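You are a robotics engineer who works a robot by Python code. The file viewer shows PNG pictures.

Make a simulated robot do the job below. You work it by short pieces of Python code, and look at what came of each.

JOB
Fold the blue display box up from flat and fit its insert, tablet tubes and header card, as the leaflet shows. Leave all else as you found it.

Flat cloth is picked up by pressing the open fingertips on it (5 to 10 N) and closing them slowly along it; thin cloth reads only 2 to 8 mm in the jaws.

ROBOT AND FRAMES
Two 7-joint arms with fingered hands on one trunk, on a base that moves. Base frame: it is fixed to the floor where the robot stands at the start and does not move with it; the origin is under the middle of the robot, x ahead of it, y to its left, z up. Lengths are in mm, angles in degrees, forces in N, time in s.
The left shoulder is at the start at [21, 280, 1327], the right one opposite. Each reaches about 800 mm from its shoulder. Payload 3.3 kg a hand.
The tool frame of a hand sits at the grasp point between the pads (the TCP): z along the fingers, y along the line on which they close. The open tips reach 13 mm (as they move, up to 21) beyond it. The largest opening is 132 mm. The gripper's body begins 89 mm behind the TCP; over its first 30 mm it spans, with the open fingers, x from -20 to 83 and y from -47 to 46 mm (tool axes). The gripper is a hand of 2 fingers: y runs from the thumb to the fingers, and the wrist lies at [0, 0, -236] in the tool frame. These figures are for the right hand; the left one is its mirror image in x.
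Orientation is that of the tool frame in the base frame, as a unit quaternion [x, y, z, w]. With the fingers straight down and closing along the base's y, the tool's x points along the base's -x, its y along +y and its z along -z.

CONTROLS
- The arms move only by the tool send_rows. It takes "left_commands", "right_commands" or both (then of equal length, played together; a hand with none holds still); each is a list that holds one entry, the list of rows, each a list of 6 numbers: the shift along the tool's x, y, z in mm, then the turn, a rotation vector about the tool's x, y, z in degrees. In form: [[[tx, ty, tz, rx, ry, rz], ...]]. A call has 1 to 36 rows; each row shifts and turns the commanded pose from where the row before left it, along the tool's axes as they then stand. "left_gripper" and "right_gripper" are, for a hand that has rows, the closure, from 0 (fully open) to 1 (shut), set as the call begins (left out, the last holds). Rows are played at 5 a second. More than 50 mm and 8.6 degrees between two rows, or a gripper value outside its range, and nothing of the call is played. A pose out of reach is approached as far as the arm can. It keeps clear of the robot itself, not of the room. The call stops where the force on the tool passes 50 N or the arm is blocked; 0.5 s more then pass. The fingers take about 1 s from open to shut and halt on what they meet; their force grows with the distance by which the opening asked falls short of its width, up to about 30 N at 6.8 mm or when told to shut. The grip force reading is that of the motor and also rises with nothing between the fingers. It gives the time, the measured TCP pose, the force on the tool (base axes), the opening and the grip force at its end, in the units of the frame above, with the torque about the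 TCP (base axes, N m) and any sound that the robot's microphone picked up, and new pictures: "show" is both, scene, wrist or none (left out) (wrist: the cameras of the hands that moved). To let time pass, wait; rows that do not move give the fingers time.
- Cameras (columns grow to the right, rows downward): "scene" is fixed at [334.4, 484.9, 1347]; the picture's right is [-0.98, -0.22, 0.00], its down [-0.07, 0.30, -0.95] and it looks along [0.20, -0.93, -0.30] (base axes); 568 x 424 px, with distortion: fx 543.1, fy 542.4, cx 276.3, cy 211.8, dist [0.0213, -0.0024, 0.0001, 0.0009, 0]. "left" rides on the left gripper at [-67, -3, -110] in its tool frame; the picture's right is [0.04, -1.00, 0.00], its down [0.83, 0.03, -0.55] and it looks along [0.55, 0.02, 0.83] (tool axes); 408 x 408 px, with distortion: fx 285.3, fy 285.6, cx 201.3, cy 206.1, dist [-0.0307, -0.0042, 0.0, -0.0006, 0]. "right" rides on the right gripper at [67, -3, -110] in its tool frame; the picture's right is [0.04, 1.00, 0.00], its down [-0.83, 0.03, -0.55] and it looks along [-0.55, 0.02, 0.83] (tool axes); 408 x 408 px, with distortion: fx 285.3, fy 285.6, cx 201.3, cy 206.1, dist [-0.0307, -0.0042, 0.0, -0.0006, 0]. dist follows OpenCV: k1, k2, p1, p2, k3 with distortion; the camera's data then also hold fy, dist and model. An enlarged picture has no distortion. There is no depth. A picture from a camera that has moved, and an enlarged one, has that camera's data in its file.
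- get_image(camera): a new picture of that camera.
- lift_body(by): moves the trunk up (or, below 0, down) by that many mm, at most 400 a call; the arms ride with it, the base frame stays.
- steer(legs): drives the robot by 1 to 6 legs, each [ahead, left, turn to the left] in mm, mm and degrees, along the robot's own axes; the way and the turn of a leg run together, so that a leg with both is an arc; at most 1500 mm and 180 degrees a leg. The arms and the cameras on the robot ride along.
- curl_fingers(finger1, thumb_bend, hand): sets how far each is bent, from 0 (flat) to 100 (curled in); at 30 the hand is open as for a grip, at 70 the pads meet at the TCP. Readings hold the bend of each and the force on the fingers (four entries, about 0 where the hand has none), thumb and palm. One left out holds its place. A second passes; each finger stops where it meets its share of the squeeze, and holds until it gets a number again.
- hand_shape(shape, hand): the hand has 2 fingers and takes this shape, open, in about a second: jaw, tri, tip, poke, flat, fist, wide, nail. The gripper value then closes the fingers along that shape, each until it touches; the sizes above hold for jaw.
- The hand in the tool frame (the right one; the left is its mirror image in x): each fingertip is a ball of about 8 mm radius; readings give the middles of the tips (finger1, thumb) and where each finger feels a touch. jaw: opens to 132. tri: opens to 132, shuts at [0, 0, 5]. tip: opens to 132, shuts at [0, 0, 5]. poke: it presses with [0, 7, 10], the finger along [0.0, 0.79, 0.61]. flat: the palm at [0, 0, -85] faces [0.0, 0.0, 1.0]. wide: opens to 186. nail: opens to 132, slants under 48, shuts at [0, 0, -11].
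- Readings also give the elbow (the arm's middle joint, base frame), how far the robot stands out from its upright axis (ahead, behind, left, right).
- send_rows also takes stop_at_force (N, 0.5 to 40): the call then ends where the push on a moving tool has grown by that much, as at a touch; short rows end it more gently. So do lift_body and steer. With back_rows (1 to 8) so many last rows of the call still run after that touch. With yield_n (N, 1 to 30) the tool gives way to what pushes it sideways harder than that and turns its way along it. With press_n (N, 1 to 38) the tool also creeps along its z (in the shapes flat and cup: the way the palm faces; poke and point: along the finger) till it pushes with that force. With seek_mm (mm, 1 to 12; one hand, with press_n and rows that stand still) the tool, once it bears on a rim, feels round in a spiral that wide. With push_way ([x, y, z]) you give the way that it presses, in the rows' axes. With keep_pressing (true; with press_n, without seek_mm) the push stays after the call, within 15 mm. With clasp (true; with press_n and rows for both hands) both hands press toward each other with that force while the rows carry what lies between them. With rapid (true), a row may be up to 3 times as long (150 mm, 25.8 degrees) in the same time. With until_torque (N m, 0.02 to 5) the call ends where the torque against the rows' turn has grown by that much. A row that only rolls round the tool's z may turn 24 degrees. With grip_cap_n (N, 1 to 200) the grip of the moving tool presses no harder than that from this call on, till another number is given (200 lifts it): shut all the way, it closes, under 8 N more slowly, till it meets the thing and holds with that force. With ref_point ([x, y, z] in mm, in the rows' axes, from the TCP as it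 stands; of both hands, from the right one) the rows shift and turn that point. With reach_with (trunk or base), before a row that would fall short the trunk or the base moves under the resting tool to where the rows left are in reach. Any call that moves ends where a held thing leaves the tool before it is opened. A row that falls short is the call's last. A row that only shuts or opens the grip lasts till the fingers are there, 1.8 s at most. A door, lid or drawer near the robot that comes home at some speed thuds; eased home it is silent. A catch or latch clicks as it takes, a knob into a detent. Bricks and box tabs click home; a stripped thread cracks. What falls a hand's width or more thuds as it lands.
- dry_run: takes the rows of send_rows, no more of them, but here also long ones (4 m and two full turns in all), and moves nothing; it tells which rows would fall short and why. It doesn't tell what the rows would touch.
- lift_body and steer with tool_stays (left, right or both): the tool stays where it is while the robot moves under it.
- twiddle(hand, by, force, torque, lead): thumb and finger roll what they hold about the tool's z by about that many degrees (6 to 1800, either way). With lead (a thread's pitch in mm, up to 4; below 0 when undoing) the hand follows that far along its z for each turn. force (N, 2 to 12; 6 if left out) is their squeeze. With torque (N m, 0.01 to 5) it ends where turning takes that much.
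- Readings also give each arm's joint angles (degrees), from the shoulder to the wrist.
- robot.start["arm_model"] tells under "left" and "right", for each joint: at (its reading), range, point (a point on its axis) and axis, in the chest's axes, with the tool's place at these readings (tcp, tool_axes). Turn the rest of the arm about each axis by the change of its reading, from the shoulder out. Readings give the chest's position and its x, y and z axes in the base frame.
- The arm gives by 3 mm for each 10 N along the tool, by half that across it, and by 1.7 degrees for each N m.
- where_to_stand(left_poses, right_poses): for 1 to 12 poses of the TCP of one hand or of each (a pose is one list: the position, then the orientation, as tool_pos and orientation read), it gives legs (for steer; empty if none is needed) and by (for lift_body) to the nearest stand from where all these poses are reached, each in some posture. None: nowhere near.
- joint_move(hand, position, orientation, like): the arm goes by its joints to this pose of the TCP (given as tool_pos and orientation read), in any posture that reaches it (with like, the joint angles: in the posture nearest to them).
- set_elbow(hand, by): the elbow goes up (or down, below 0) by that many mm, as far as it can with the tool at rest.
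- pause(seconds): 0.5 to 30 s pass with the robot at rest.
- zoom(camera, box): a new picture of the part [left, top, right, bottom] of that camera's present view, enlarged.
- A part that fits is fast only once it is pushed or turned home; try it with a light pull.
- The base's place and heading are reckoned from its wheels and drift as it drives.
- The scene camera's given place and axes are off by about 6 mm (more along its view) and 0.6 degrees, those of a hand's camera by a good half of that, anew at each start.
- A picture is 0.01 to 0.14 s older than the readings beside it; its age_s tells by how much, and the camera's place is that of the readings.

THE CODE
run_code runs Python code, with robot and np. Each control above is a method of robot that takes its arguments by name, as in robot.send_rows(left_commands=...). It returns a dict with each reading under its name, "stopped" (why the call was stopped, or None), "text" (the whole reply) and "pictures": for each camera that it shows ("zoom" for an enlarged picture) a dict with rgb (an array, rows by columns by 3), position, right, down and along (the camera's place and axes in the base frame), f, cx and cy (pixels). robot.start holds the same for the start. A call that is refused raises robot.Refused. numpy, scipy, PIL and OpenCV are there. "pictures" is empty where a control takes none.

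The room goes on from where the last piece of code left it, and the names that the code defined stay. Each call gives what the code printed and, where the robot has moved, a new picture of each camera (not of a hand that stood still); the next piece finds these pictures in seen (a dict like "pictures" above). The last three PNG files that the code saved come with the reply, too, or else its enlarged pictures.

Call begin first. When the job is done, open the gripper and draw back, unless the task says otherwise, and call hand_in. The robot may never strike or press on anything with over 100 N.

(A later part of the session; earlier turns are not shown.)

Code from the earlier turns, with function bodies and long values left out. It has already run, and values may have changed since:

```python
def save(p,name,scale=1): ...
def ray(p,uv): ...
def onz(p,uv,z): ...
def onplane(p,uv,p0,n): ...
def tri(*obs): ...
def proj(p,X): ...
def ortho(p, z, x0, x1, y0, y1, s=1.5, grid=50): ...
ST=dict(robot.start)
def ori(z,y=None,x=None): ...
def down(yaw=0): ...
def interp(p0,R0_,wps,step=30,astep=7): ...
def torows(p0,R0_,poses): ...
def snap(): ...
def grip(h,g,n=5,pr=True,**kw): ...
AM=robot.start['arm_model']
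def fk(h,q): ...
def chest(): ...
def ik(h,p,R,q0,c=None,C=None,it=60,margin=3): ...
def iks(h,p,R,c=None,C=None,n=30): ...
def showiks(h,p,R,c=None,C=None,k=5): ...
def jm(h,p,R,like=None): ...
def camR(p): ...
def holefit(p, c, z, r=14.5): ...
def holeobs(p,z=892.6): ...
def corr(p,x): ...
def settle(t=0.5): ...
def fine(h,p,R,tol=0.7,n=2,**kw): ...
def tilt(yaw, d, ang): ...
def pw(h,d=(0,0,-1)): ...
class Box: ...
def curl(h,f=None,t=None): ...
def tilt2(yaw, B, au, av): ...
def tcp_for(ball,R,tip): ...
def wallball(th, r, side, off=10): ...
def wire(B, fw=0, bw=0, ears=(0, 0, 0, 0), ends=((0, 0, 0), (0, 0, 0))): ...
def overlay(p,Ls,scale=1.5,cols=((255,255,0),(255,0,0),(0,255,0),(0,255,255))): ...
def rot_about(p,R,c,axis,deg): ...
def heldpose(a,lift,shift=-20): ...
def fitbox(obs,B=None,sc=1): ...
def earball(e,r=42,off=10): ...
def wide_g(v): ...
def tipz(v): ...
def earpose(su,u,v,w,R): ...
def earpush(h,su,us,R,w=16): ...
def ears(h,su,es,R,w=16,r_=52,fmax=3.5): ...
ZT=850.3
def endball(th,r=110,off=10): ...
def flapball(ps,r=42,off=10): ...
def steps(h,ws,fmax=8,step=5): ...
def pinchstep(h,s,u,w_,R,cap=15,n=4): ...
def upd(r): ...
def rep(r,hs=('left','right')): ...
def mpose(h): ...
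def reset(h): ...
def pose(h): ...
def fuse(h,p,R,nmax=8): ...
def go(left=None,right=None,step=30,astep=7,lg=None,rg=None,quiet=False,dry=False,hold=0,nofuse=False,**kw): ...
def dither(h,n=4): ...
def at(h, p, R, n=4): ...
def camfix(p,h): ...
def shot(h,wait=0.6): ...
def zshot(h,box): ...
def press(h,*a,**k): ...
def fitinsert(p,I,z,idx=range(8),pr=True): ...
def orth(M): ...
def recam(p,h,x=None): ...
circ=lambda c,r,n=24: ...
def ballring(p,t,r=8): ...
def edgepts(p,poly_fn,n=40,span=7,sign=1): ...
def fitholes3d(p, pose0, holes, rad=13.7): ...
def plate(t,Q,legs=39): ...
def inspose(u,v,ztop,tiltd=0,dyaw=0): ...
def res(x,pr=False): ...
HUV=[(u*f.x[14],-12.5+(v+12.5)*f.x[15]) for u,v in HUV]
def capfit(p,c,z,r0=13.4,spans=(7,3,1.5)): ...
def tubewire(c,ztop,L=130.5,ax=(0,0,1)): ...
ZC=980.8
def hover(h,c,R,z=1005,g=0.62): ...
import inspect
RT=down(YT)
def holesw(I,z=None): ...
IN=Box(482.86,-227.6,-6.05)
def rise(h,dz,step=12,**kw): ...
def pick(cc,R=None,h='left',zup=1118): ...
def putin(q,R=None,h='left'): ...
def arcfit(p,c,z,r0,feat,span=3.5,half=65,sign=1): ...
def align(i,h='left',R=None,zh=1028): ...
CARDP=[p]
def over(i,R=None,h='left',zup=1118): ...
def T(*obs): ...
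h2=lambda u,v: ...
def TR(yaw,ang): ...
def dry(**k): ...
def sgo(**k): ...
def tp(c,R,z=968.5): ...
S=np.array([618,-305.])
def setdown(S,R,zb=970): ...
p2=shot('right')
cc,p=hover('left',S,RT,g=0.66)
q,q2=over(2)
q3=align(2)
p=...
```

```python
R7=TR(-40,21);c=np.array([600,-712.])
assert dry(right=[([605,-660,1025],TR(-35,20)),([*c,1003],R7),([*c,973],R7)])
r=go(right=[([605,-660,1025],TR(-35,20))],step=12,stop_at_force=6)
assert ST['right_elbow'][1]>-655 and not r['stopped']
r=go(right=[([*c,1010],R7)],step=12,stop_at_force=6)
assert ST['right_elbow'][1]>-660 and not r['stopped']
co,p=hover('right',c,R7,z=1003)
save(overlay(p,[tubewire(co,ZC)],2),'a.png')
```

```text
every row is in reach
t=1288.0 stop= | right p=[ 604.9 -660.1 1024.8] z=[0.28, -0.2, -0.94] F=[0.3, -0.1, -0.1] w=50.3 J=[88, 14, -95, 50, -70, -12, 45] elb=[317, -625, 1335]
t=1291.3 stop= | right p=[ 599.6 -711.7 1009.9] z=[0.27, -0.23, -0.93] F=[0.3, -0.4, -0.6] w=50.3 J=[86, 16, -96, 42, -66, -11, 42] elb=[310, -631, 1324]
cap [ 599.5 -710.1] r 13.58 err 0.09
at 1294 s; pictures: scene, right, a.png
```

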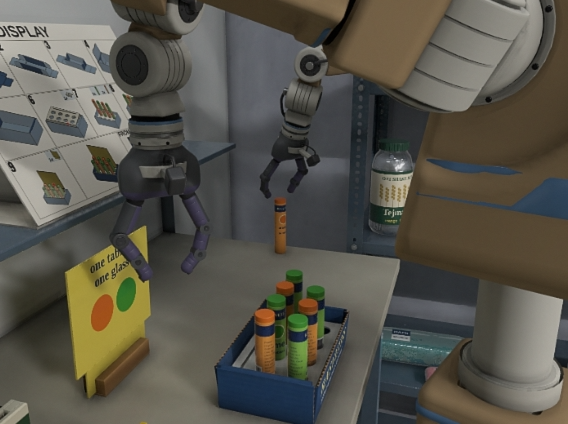

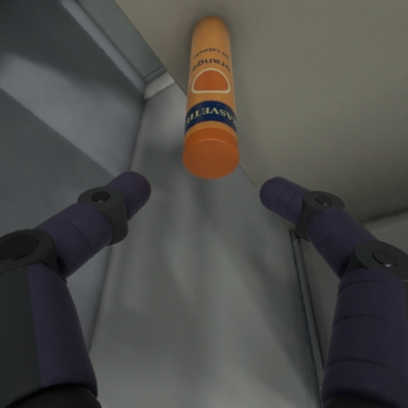

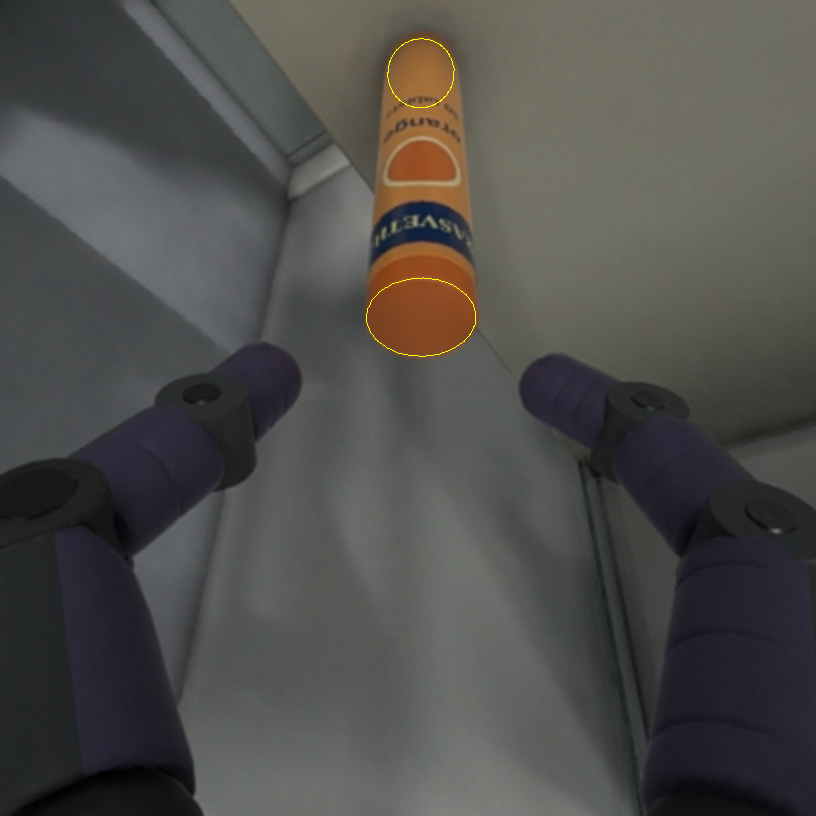

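```python
co=np.array([598.0,-707.2]);t=tp(co,R7,970)
sgo(right=[(t+[0,0,25],R7),(t,R7)],rg=0.69,step=8,stop_at_force=3)
grip('right',0.74,3)
p=shot('right');save(overlay(p,[tubewire(co,ZC),[ballring(p,t_) for t_ in ST['right_fingertips']]],2),'a.png')
z=zshot('scene',[245,160,320,265]);save(z['rgb'],'b.png',1.5)
```

```text
every row is in reach
t=1296.3 stop= | right p=[ 596.5 -705.9  974.6] z=[0.27, -0.23, -0.93] F=[-0.5, -0.2, 0.4] w=40.4 J=[83, 15, -97, 41, -62, -12, 41] elb=[310, -622, 1306]
right 0.74 t 1297.3 [[0.1, 25.1, 4.7], [-0.3, -26.6, 5.6]] [60.0, 59.0] 35.0 0.1 [0.0, 0.0, 0.0, 0.0, 0.1, 0.1] None
at 1298 s; pictures: scene, right, a.png, b.png
```

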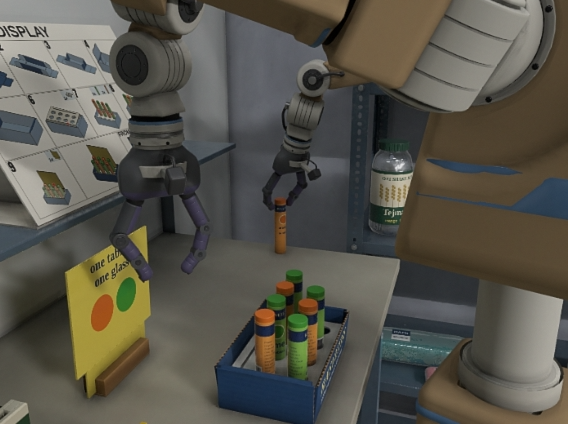

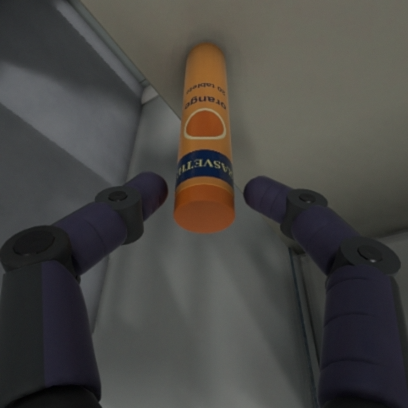

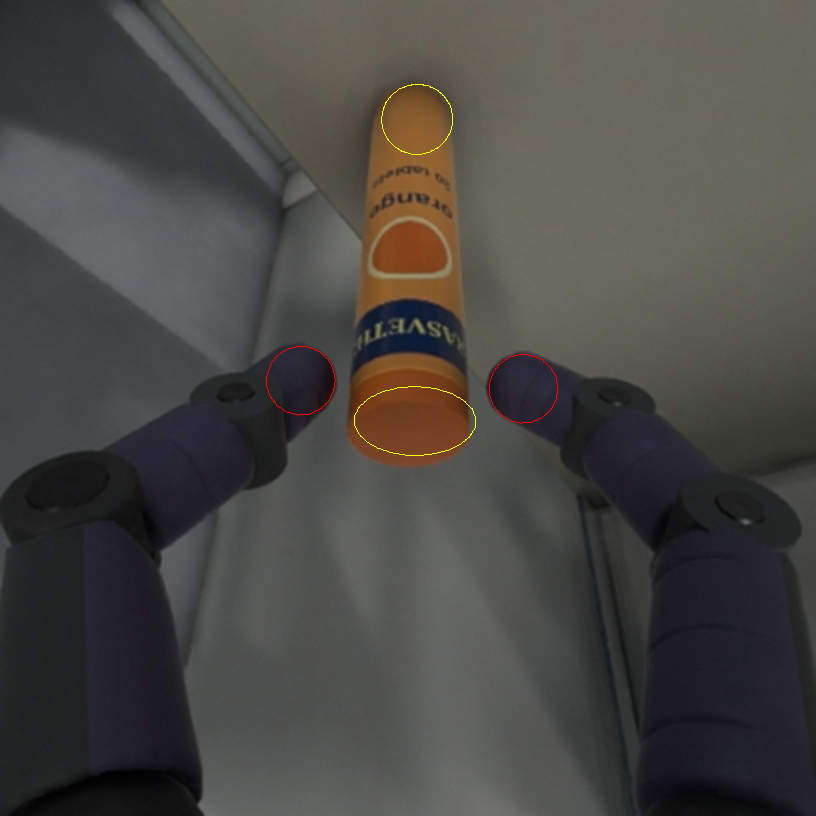

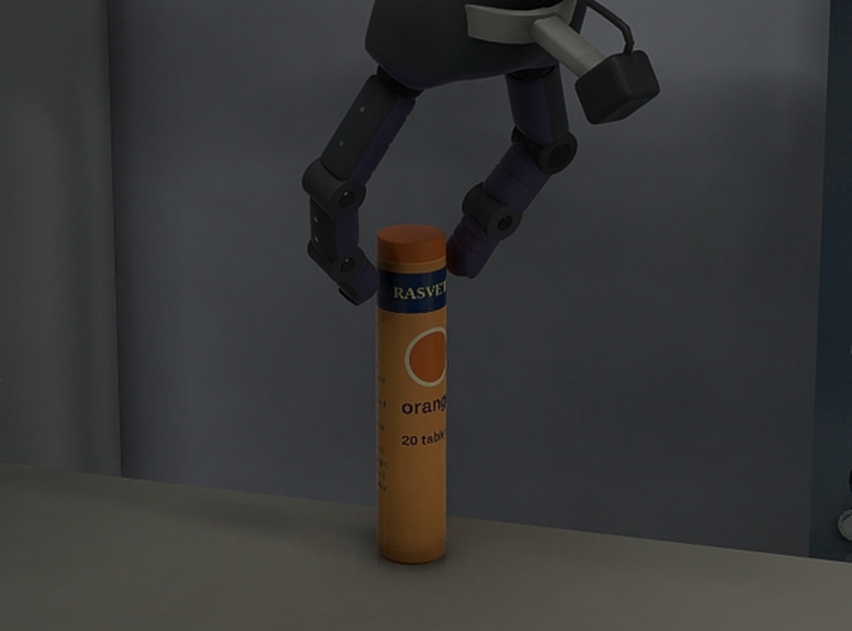

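```python
co=co+1.0*np.array([.766,-.643])-0.7*np.array([.643,.766]);t=tp(co,R7,970)
go(right=[(t,R7)],quiet=True)
p0=shot('right')
r=grip('right',0.87,6,grip_cap_n=12);assert 21<r['right_grip_width']<26
go(right=[(t+[0,0,10],R7,2),(t+[2,15,30],R7,3)])
p=shot('right')
R8=TR(10,21)
sgo(right=[(tp([622,-600],TR(-30,21),1000),TR(-30,21)),(tp([635,-450],TR(-10,21),1000),TR(-10,21)),(tp([625,-360],R8,1000),R8)],step=15,astep=4,quiet=False)
r=setdown(S,R8)
p2=shot('right');save(np.hstack([p0['rgb'],p['rgb'],p2['rgb']]),'a.png',1.2)
z=zshot('scene',[170,220,310,370]);save(z['rgb'],'b.png',1.5)
```

```text
right 0.87 t 1300.9 [[0.8, 19.0, 4.9], [0.2, -18.7, 4.1]] [64.0, 63.0] 24.3 11.7 [10.0, 0.0, 0.0, 0.0, 10.0, 0.0] None
t=1302.3 stop= | right p=[ 599.  -692.3 1004.7] z=[0.27, -0.23, -0.93] F=[0.0, 0.2, -1.4] w=24.3 J=[86, 15, -95, 45, -67, -14, 44] elb=[313, -627, 1323]
every row is in reach
t=1308.6 stop= | right p=[ 623.2 -360.5 1004.6] z=[0.35, 0.06, -0.93] F=[-0.7, 0.0, -0.7] w=24.4 J=[86, -10, -96, 58, -66, -12, 32] elb=[359, -508, 1318]
right hand would fall short: row 2 (row 2: the arm would meet the robot's body; short by 12.0 mm and 0.0 degrees; no clear posture reaches the last pose from here; it does with the base 100.0 mm ahead and 0.0 to the left; it does with the tool turned by [14.0, 2.0, 5.0] degrees about the base axes; with reach_with the robot looks for a place from which the rows are in reach)
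Traceback (most recent call last):
  File "code148", line 9, in <module>
    r=setdown(S,R8)
  File "code138", line 5, in setdown
    sgo(right=[(t+[0,0,30],R)],step=15,quiet=True)
    ~~~^^^^^^^^^^^^^^^^^^^^^^^^^^^^^^^^^^^^^^^^^^^
  File "code134", line 6, in sgo
    assert dry(**kk),'not in reach'
           ~~~^^^^^^
AssertionError: not in reach
at 1309 s; pictures: scene, right
```

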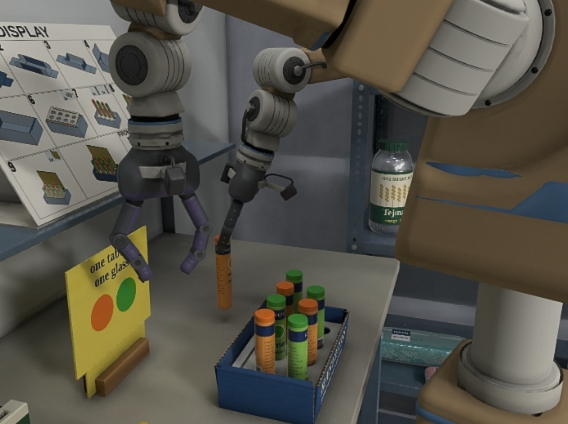

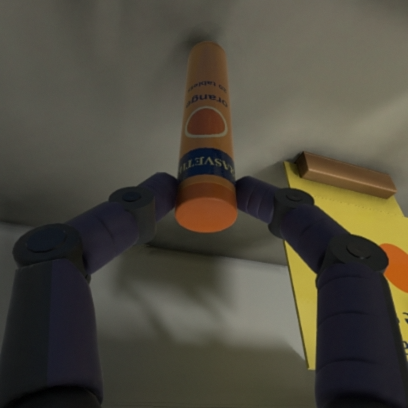

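```python
for S2,yaw in (((600,-320),25),((595,-325),20),((605,-315),30)):
    R8=TR(yaw,21);t=tp(S2,R8,970);print(S2,yaw,end=' ')
    dry(right=[(t+[0,0,30],R8),(t-[0,0,5],R8),(t+[0,0,50],R8)])
    print(ik('left',[*S2,973],RT,[97,-8,-130,61,-55,24,48]),ik('left',[*S2,1118],RT,[115,-8,-125,61,-65,34,48]))
```

```text
(600, -320) 25 every row is in reach
(array([  97.5,  -10.6, -128.5,   61.7,  -57. ,   24.1,   51.1]), array([ 538.1, -137.1, 1360.9])) (array([ 116.2,   -8.4, -121.1,   66.8,  -67.6,   36.9,   49.4]), array([ 524.4, -120. , 1454.2]))
(595, -325) 20 every row is in reach
(array([  97.3,  -11.7, -128.3,   61.1,  -57.2,   24.2,   51.6]), array([ 534.7, -141.1, 1360.1])) (array([ 116.1,   -9.4, -120.9,   66.3,  -67.7,   37. ,   49.9]), array([ 521.3, -124.1, 1453.6]))
(605, -315) 30 every row is in reach
(array([  97.6,   -9.6, -128.6,   62.2,  -56.7,   24. ,   50.5]), array([ 541.3, -133.1, 1361.7])) (array([ 116.2,   -7.4, -121.4,   67.3,  -67.5,   36.7,   48.8]), array([ 527.3, -116. , 1454.8]))
at 1309 s; pictures: scene
```

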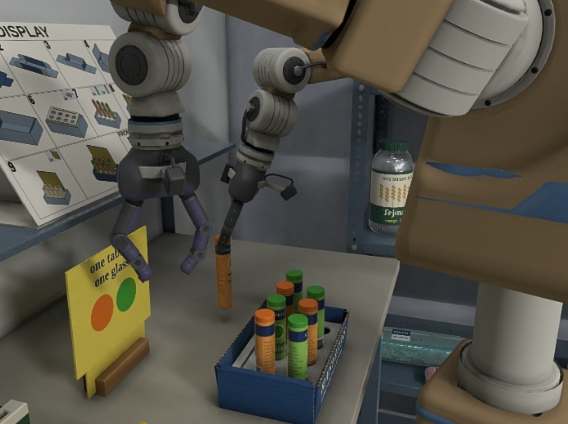

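```python
S=np.array([602,-318.]);R8=TR(28,21)
r=setdown(S,R8)
p2=shot('right');save(np.hstack([p0['rgb'],p['rgb'],p2['rgb']]),'a.png',1.2)
z=zshot('scene',[170,220,310,370]);save(z['rgb'],'b.png',1.5)
```

```text
every row is in reach
every row is in reach
t=1312.7 stop=stopped in row 11 (right hand): the force on the tool changed by as much as was asked; the | right p=[ 601.1 -317.8  974.9] z=[0.31, 0.17, -0.94] F=[0.0, 0.1, -1.2] w=24.3 J=[83, -11, -101, 62, -58, -9, 19] elb=[358, -505, 1307]
at 1313 s; pictures: scene, right, a.png, b.png
```

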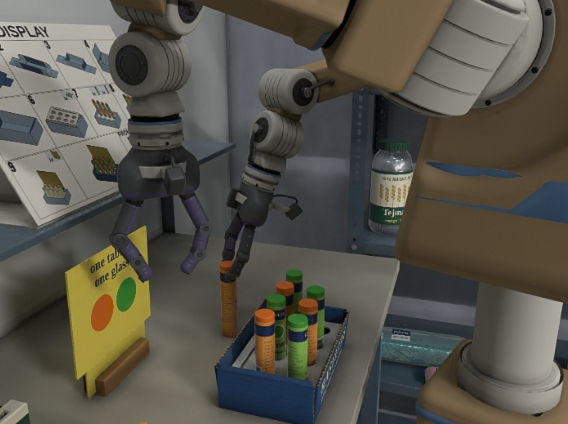

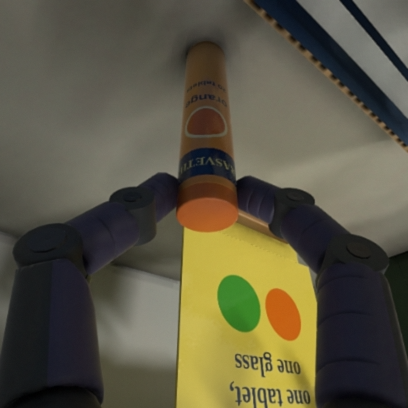

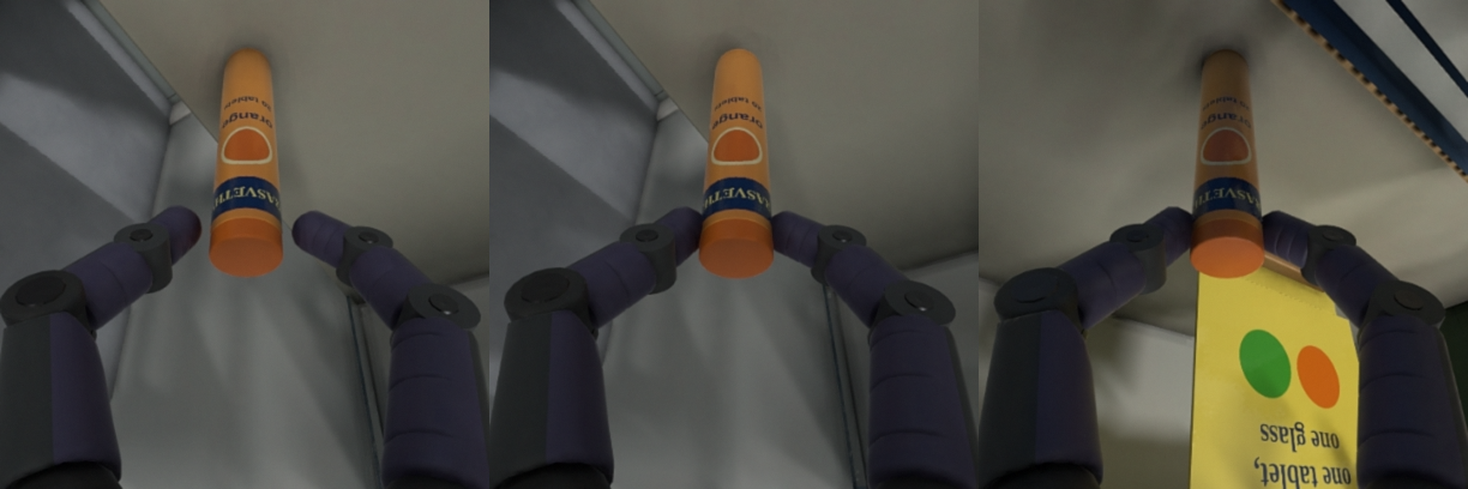

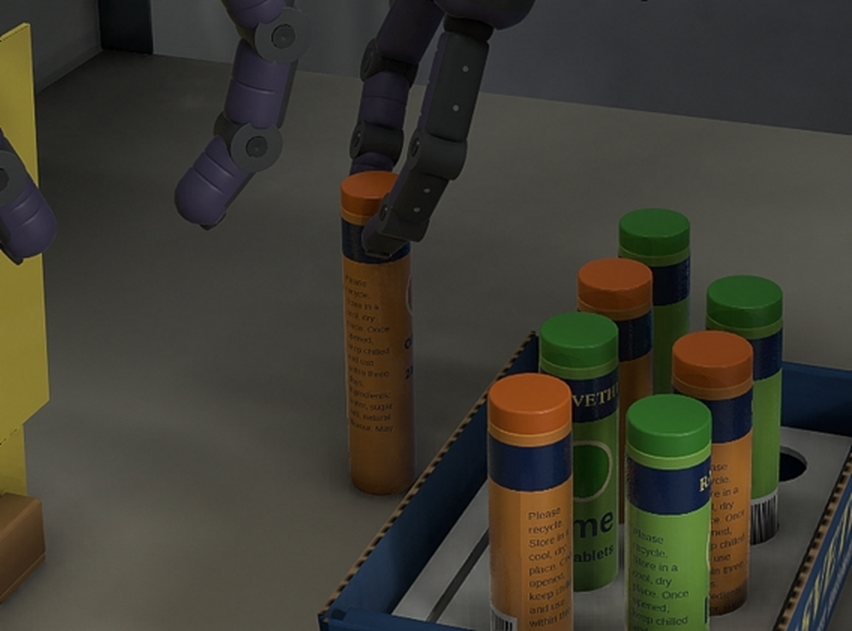

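```python
grip('right',0.72,4);rise('right',50)
sgo(right=[([620,-420,1050],TR(15,24)),([620,-560,1060],TR(5,24))],step=20)
sgo(left=[([610,-200,1060],RT),([S[0],S[1],1022],RT)],lg=0.66,step=25)
cc,p=hover('left',S,RT,g=0.66)
save(overlay(p,[tubewire(cc,ZC)],1.5),'b.png');pl=p
q=IN(*HUV[3]);dry(left=[([*cc,973],RT),([*cc,1118],RT),([q[0],q[1],1118],RT),([q[0],q[1],976],RT)])
```

```text
right 0.72 t 1314.8 [[0.1, 27.4, 5.8], [-0.3, -27.1, 5.3]] [59.0, 59.0] 36.4 0.1 [0.1, 0.0, 0.0, 0.1, 0.0, 0.0] None
every row is in reach
t=1320.2 stop= | right p=[ 619.2 -560.5 1060.8] z=[0.41, 0.04, -0.91] F=[-0.4, -0.2, 0.3] w=36.4 J=[92, 19, -93, 71, -66, -7, 21] elb=[302, -645, 1352]
every row is in reach
t=1323.3 stop= | left p=[ 602.2 -318.4 1022.2] z=[-0.0, -0.0, -1.0] F=[-0.5, -1.0, -0.4] w=45.2 J=[102, -6, -119, 67, -66, 22, 48] elb=[544, -124, 1389]
cap [ 604.4 -320.6] r 13.60 err 0.08
every row is in reach
at 1326 s; pictures: scene, right, left, b.png
```

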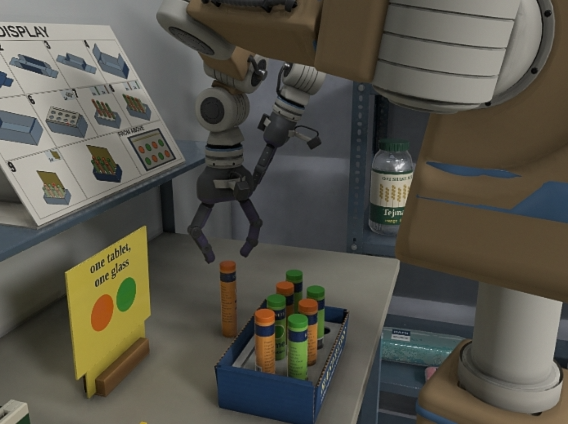

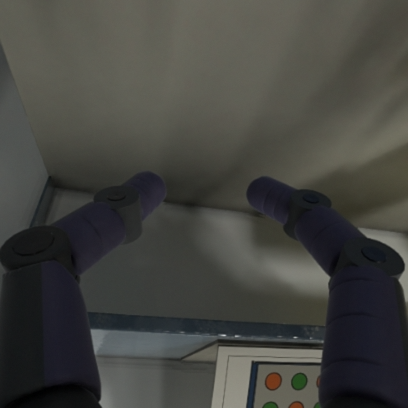

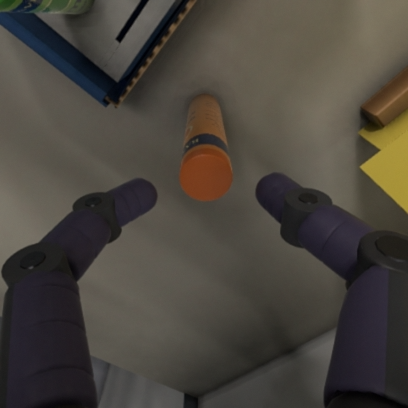

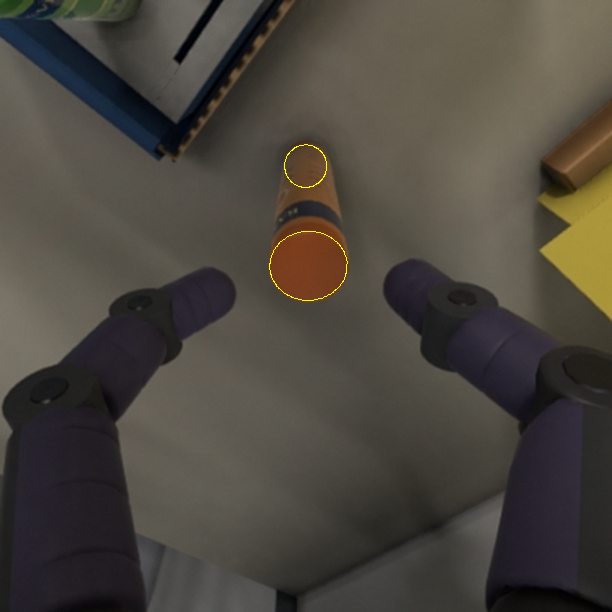

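```python
pick(cc)
q,q2=over(3)
if np.linalg.norm(q2-q[:2])<4:
    go(left=[([*q2,1030],RT)],quiet=True,hold=2)
    q3=align(3)
    if np.linalg.norm(q3-q2)<1.5:
        ok=putin(q3);print(ok)
p=shot('left');save(p['rgb'],'b.png',1.5)
```

```text
left 0.87 t 1331.5 [[-0.1, 19.8, 3.9], [0.3, -19.5, 4.3]] [63.0, 63.0] 23.6 10.5 [8.4, 0.0, 0.0, 0.0, 8.2, 0.1] None
t=1334.7 stop= | left p=[ 604.4 -320.3 1117.8] z=[-0.0, -0.0, -1.0] F=[0.7, 0.3, -1.1] w=23.6 J=[113, -5, -115, 67, -73, 32, 46] elb=[530, -114, 1448]
tcp [ 439.9 -292.  1030.2] foot [ 439.5 -290.6] e 0.08 hole [ 439.2 -293.5] e 0.07 model [ 440. -292.] corr [-0.4 -2.9]
tcp [ 439.8 -294.8 1029.8] foot [ 439.2 -293.4] e 0.10 hole [ 439.7 -293.7] e 0.06 model [ 440. -292.] corr [ 0.5 -0.2]
t=1348.9 stop=stopped in row 11 (left hand): the force on the tool changed by as much as was asked; the  | left p=[ 440.7 -295.2  976.5] z=[-0.0, -0.0, -1.0] F=[-0.1, 0.5, 0.6] w=23.6 J=[100, -10, -116, 102, -61, 4, 84] elb=[534, -135, 1380]
True
at 1352 s; pictures: scene, left, a.png, b.png
```

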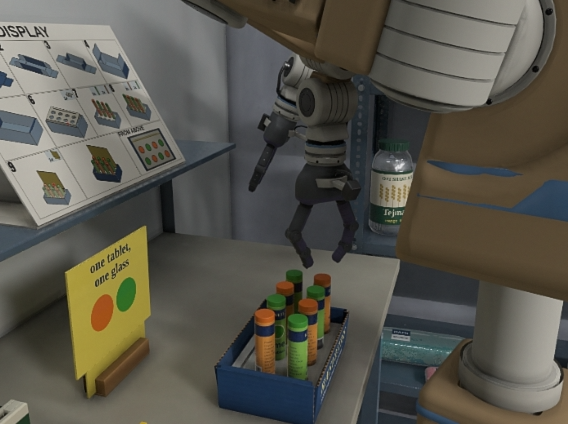

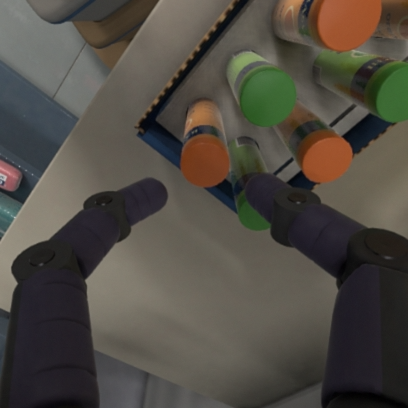

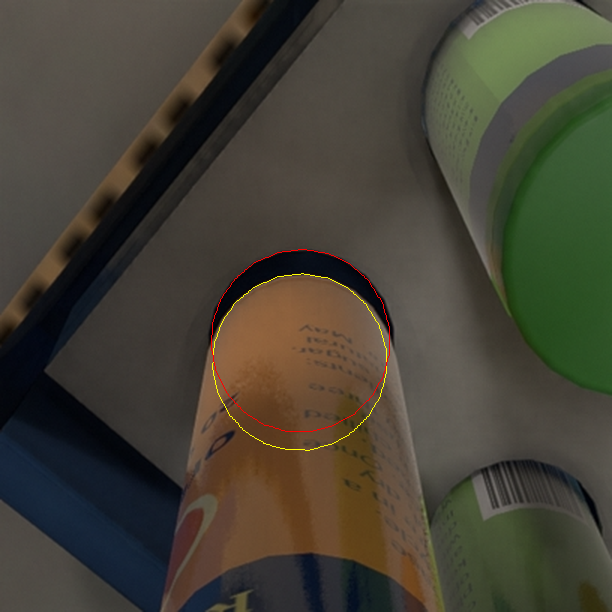

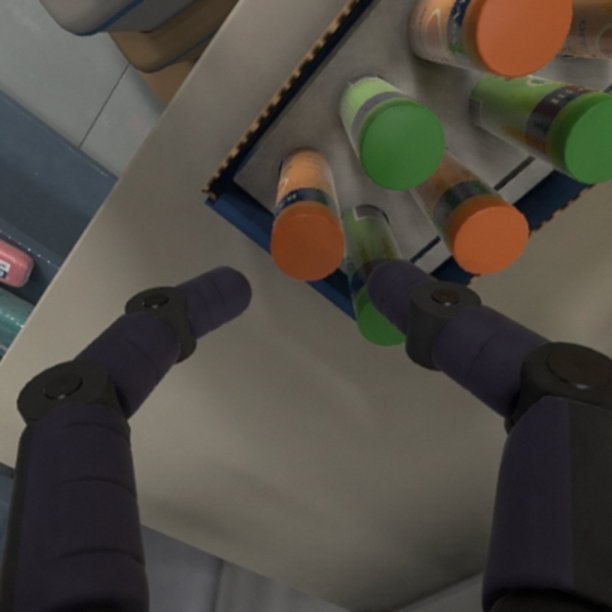

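```python
print(np.array(AM['left']['range']).tolist())
sgo(left=[([520,-220,1060],RT),([620,-90,1100],down(150))],lg=0.5,step=25)
V=[shot('left')]
Ra=tilt(175,[1,-0.1],12)
sgo(left=[([655,-60,1100],Ra)],step=25)
V.append(shot('left'))
Rb=tilt(215,[0.8,0.6],10)
if dry(left=[([660,-10,1110],Rb)]):
    go(left=[([660,-10,1110],Rb)],step=25);V.append(shot('left'))
for i,p in enumerate(V): save(p['rgb'],'v%d.png'%i,2)
```

```text
[[-66.0, 170.0], [-23.0, 147.0], [-147.0, 147.0], [2.0, 144.0], [-84.0, 84.0], [-115.0, 115.0], [-172.0, 172.0]]
every row is in reach
t=1355.8 stop= | left p=[ 620.5  -90.4 1100. ] z=[0.0, 0.0, -1.0] F=[0.3, 0.3, 0.0] w=65.6 J=[121, 39, -120, 115, -72, 17, 67] elb=[573, 102, 1455]
every row is in reach
t=1357.7 stop= | left p=[ 655.2  -60.  1100.2] z=[0.21, -0.02, -0.98] F=[-0.1, 0.0, 0.3] w=65.6 J=[123, 46, -121, 123, -74, 3, 92] elb=[562, 143, 1450]
every row is in reach
t=1359.8 stop= | left p=[ 660.2  -10.  1110. ] z=[0.14, 0.1, -0.98] F=[-0.1, -0.6, -0.5] w=65.6 J=[127, 47, -127, 119, -78, 9, 125] elb=[557, 148, 1460]
at 1360 s; pictures: scene, left, v0.png, v1.png, v2.png
```

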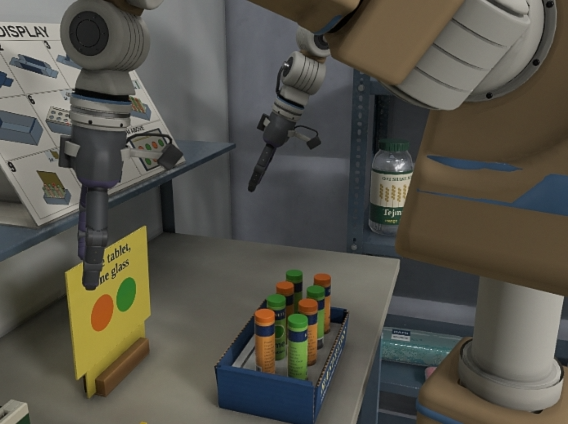

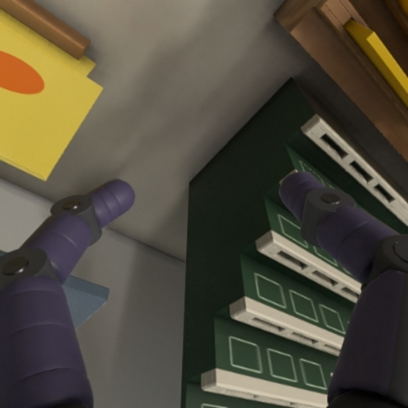

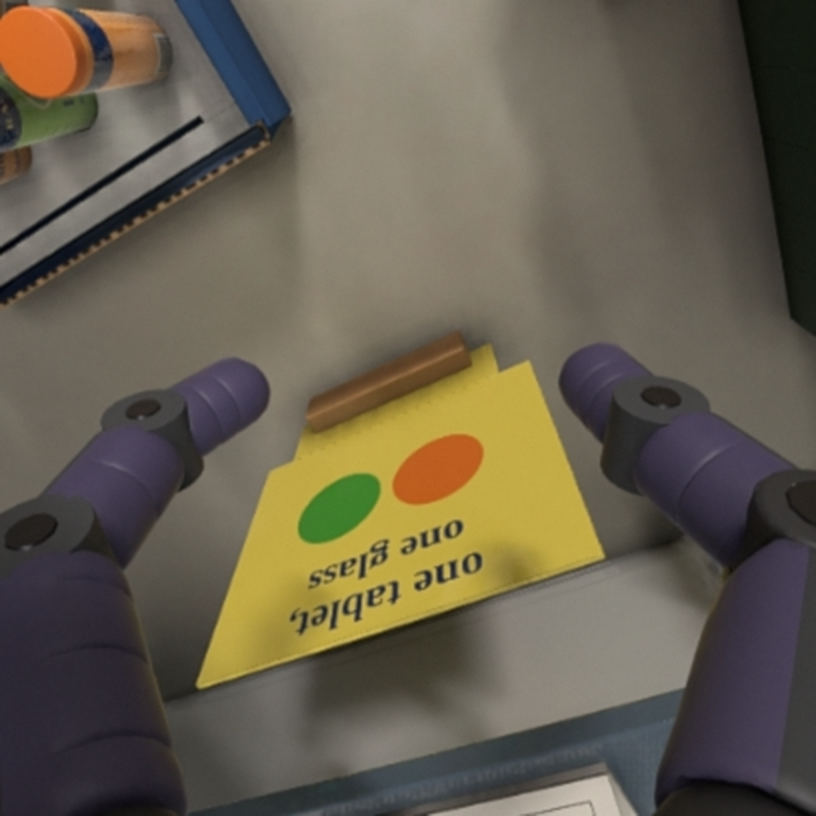

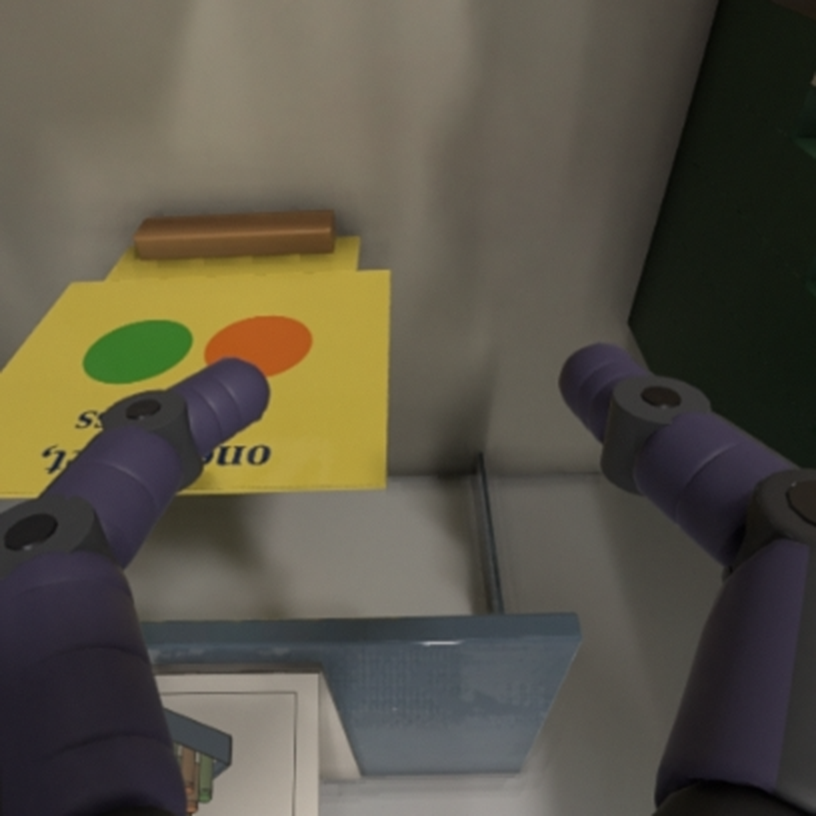

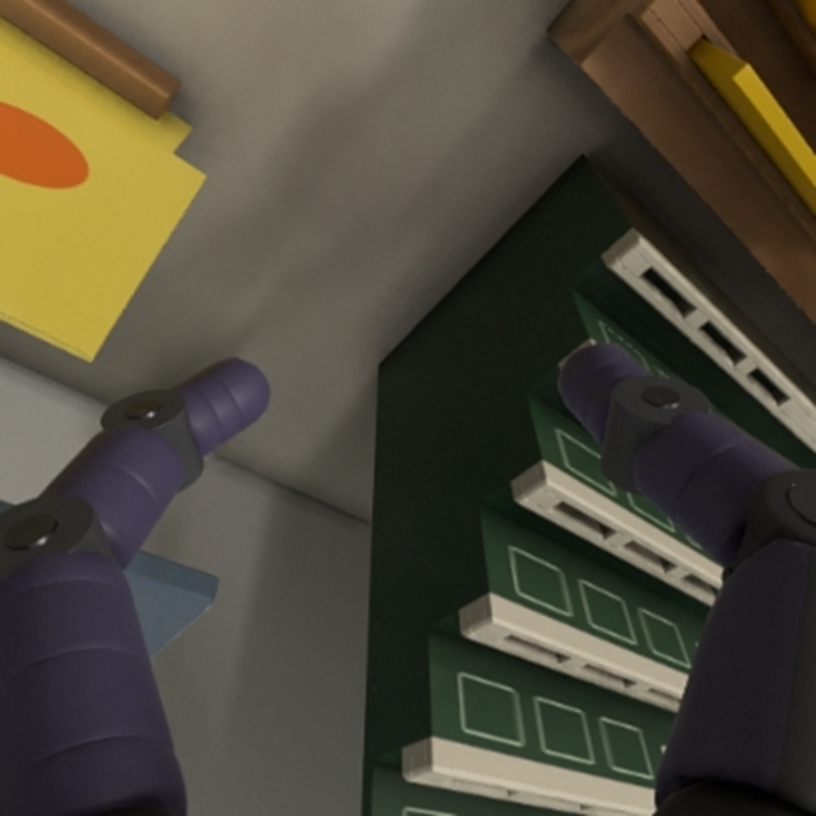

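```python
print('card top left',T((V[0],h2(605,557)),(V[1],h2(386,487)),(V[2],h2(91,361)),(CARDP[3],h2(696,293))))
print('card top right',T((V[0],h2(197,688)),(CARDP[3],h2(321,594)),(CARDP[5],h2(231,641)),(CARDP[6],h2(319,760))))
print('shoulder left',T((V[0],h2(529,361)),(V[1],h2(390,270)),(V[2],h2(206,176))))
print('shoulder right',T((V[0],h2(270,469)),(V[1],h2(71,283)),(CARDP[0],h2(415,464))))
print('tab left bottom',T((V[0],h2(490,344)),(V[1],h2(360,237)),(V[2],h2(191,128))))
print('tab left top',T((V[0],h2(498,372)),(V[1],h2(357,270)),(V[2],h2(174,152))))
print('stand left top back',T((V[0],h2(471,365)),(V[1],h2(333,253)),(V[2],h2(158,119))))
print('stand left front bottom',T((V[0],h2(459,332)),(V[1],h2(333,210)),(V[2],h2(181,83))))
print('shelf corner bottom',T((V[1],h2(577,613)),(V[2],h2(218,577))))
print('shelf corner top',T((V[1],h2(581,637)),(V[2],h2(215,600))))
print('green back foot',T((V[1],h2(628,323)),(V[2],h2(379,365))),onz(V[2],h2(379,365),ZT),'front foot',onz(V[2],h2(584,155),ZT))
print('wood rack corner',onz(V[2],h2(549,33),ZT))
a=onz(V[2],h2(379,365),ZT);b=onz(V[2],h2(584,155),ZT);d=a-b;n=np.array([-d[1],d[0],0]);n/=np.linalg.norm(n)
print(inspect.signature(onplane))
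for uv in ((603,258),(512,483),(461,610),(403,749),(363,810)):
    o,v=ray(V[2],h2(*uv));print(uv,(o+v*((a-o)@n)/(v@n)).round())
```

```text
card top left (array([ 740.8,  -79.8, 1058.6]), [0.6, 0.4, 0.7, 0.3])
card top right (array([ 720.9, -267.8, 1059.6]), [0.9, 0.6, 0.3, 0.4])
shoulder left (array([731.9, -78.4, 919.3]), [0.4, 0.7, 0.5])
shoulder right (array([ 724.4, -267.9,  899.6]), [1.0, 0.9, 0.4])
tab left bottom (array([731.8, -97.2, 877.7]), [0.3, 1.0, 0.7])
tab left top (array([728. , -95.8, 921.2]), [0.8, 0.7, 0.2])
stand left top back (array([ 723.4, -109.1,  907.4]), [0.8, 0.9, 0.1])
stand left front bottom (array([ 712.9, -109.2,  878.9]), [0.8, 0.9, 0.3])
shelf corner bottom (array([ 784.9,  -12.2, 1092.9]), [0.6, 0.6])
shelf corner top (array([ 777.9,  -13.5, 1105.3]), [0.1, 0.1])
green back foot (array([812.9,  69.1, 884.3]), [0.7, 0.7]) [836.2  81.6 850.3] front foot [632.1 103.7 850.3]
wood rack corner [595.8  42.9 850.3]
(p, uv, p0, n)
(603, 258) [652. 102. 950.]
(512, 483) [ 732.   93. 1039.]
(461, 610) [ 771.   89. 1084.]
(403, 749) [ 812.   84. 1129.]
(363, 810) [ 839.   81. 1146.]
at 1360 s; pictures: none, as the robot has not moved
```

```python
sgo(left=[([630,-100,1100],down(150)),([610,-150,1090],down(84))],step=25)
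FK={}
for f,t in ((30,30),(40,70),(40,75),(40,80),(40,85),(35,90),(35,95),(30,100),(50,50),(70,40),(75,45),(80,40),(85,35),(90,30),(60,60),(55,55),(45,45)):
    r=upd(robot.curl_fingers(finger1=f,thumb_bend=t,hand='left'))
    tips=[np.array(r['left_fingertips'])]
    for k in range(2):
        r=upd(robot.pause(seconds=0.5));tips.append(np.array(r['left_fingertips']))
    tips=np.mean(tips[1:],0);FK[(f,t)]=tips
    print(f,t,r['left_bend'],tips.round(1).tolist(),r['left_finger forces'])
```

```text
every row is in reach
t=1364.9 stop= | left p=[ 610.  -150.1 1090.1] z=[-0.0, 0.0, -1.0] F=[0.3, -0.2, 0.0] w=65.6 J=[121, 26, -124, 110, -63, 19, 9] elb=[576, 39, 1472]
30 30 [30.0, 34.0] [[-0.2, 71.7, 5.7], [-0.0, -58.4, 6.9]] [0.1, 0.0, 0.1, 0.1, 0.0, 0.0]
40 70 [40.0, 70.0] [[0.1, 58.3, 5.7], [-0.1, -9.6, 5.4]] [0.1, 0.1, 0.0, 0.0, 0.0, 0.0]
40 75 [40.0, 75.0] [[0.1, 58.3, 5.7], [-0.7, 0.3, 0.8]] [0.1, 0.0, 0.1, 0.1, 0.1, 0.0]
40 80 [40.0, 82.0] [[0.1, 58.3, 5.7], [-0.2, 7.2, -5.5]] [0.0, 0.1, 0.0, 0.1, 0.0, 0.0]
40 85 [40.0, 86.0] [[0.1, 58.3, 5.7], [0.2, 13.0, -12.4]] [0.0, 0.0, 0.0, 0.0, 0.0, 0.1]
35 90 [35.0, 91.0] [[0.1, 66.2, 5.9], [0.2, 19.2, -23.6]] [0.1, 0.0, 0.1, 0.0, 0.1, 0.0]
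35 95 [35.0, 97.0] [[0.1, 66.2, 5.9], [0.4, 23.6, -36.3]] [0.0, 0.0, 0.0, 0.0, 0.1, 0.0]
30 100 [30.0, 100.0] [[-0.6, 73.4, 6.6], [-0.2, 26.6, -42.2]] [0.1, 0.0, 0.1, 0.1, 0.0, 0.0]
50 50 [50.0, 60.0] [[-0.2, 43.9, 6.4], [-0.4, -7.0, -7.0]] [0.0, 0.1, 0.1, 0.0, 0.0, 0.1]
70 40 [70.0, 42.0] [[-0.2, 8.8, 5.0], [-0.3, -58.2, 4.0]] [0.1, 0.0, 0.0, 0.0, 0.1, 0.0]
75 45 [75.0, 46.0] [[-0.2, -0.8, 0.2], [-0.2, -49.8, 4.8]] [0.0, 0.0, 0.1, 0.1, 0.1, 0.1]
80 40 [80.0, 41.0] [[-0.2, -8.1, -7.6], [0.8, -60.3, 4.3]] [0.1, 0.0, 0.0, 0.0, 0.0, 0.1]
85 35 [85.0, 32.0] [[-0.3, -14.0, -17.4], [-0.4, -66.0, 4.6]] [0.1, 0.0, 0.0, 0.0, 0.0, 0.1]
90 30 [90.0, 25.0] [[-0.3, -18.2, -25.1], [0.1, -74.6, 4.8]] [0.0, 0.0, 0.0, 0.1, 0.0, 0.0]
60 60 [60.0, 60.0] [[-0.4, 23.8, 3.8], [-0.1, -40.9, 9.5]] [0.0, 0.0, 0.0, 0.0, 0.0, 0.0]
55 55 [55.0, 55.0] [[-0.4, 31.8, 5.9], [-0.2, -33.0, 5.1]] [0.0, 0.0, 0.0, 0.0, 0.0, 0.0]
45 45 [45.0, 46.0] [[0.3, 49.7, 6.9], [-0.9, -49.8, 5.0]] [0.0, 0.0, 0.0, 0.0, 0.0, 0.0]
at 1402 s; pictures: scene, left
```

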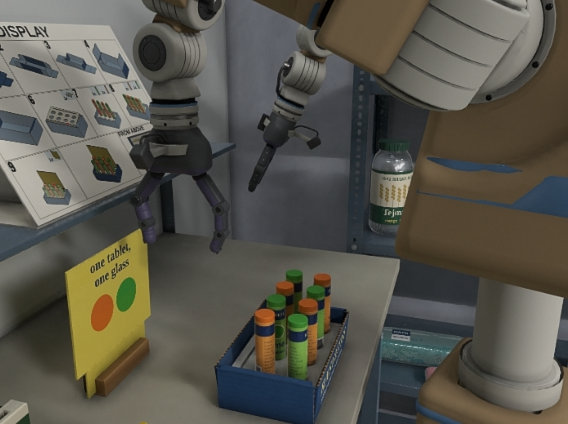

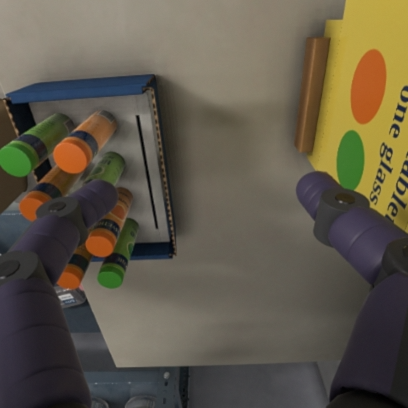

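```python
pr=shot('right');save(pr['rgb'],'a.png',2)
go(left=[([640,-150,1100],tilt(84,[1,-.105],20))],quiet=True)
curl('left',77,62)
settle(0.8)
pl=shot('left');save(pl['rgb'],'b.png',2)
ps=shot('scene');uv=proj(ps,np.array([pose('left')[0]]))[0]
zs=zshot('scene',[uv[0]-60,uv[1]-85,uv[0]+75,uv[1]+25]);save(zs['rgb'],'c.png',2);print(ST['left_fingertips'])
```

```text
left curl 77 62 [[-0.2, 6.2, -1.3], [0.2, -21.8, 5.4]] [72.0, 62.0] [0.0, 0.0, 0.0, 0.1, 0.0, 0.1]
[[-0.4, -4.1, -3.5], [0.3, -21.6, 4.9]]
at 1406 s; pictures: scene, left, a.png, b.png, c.png
```

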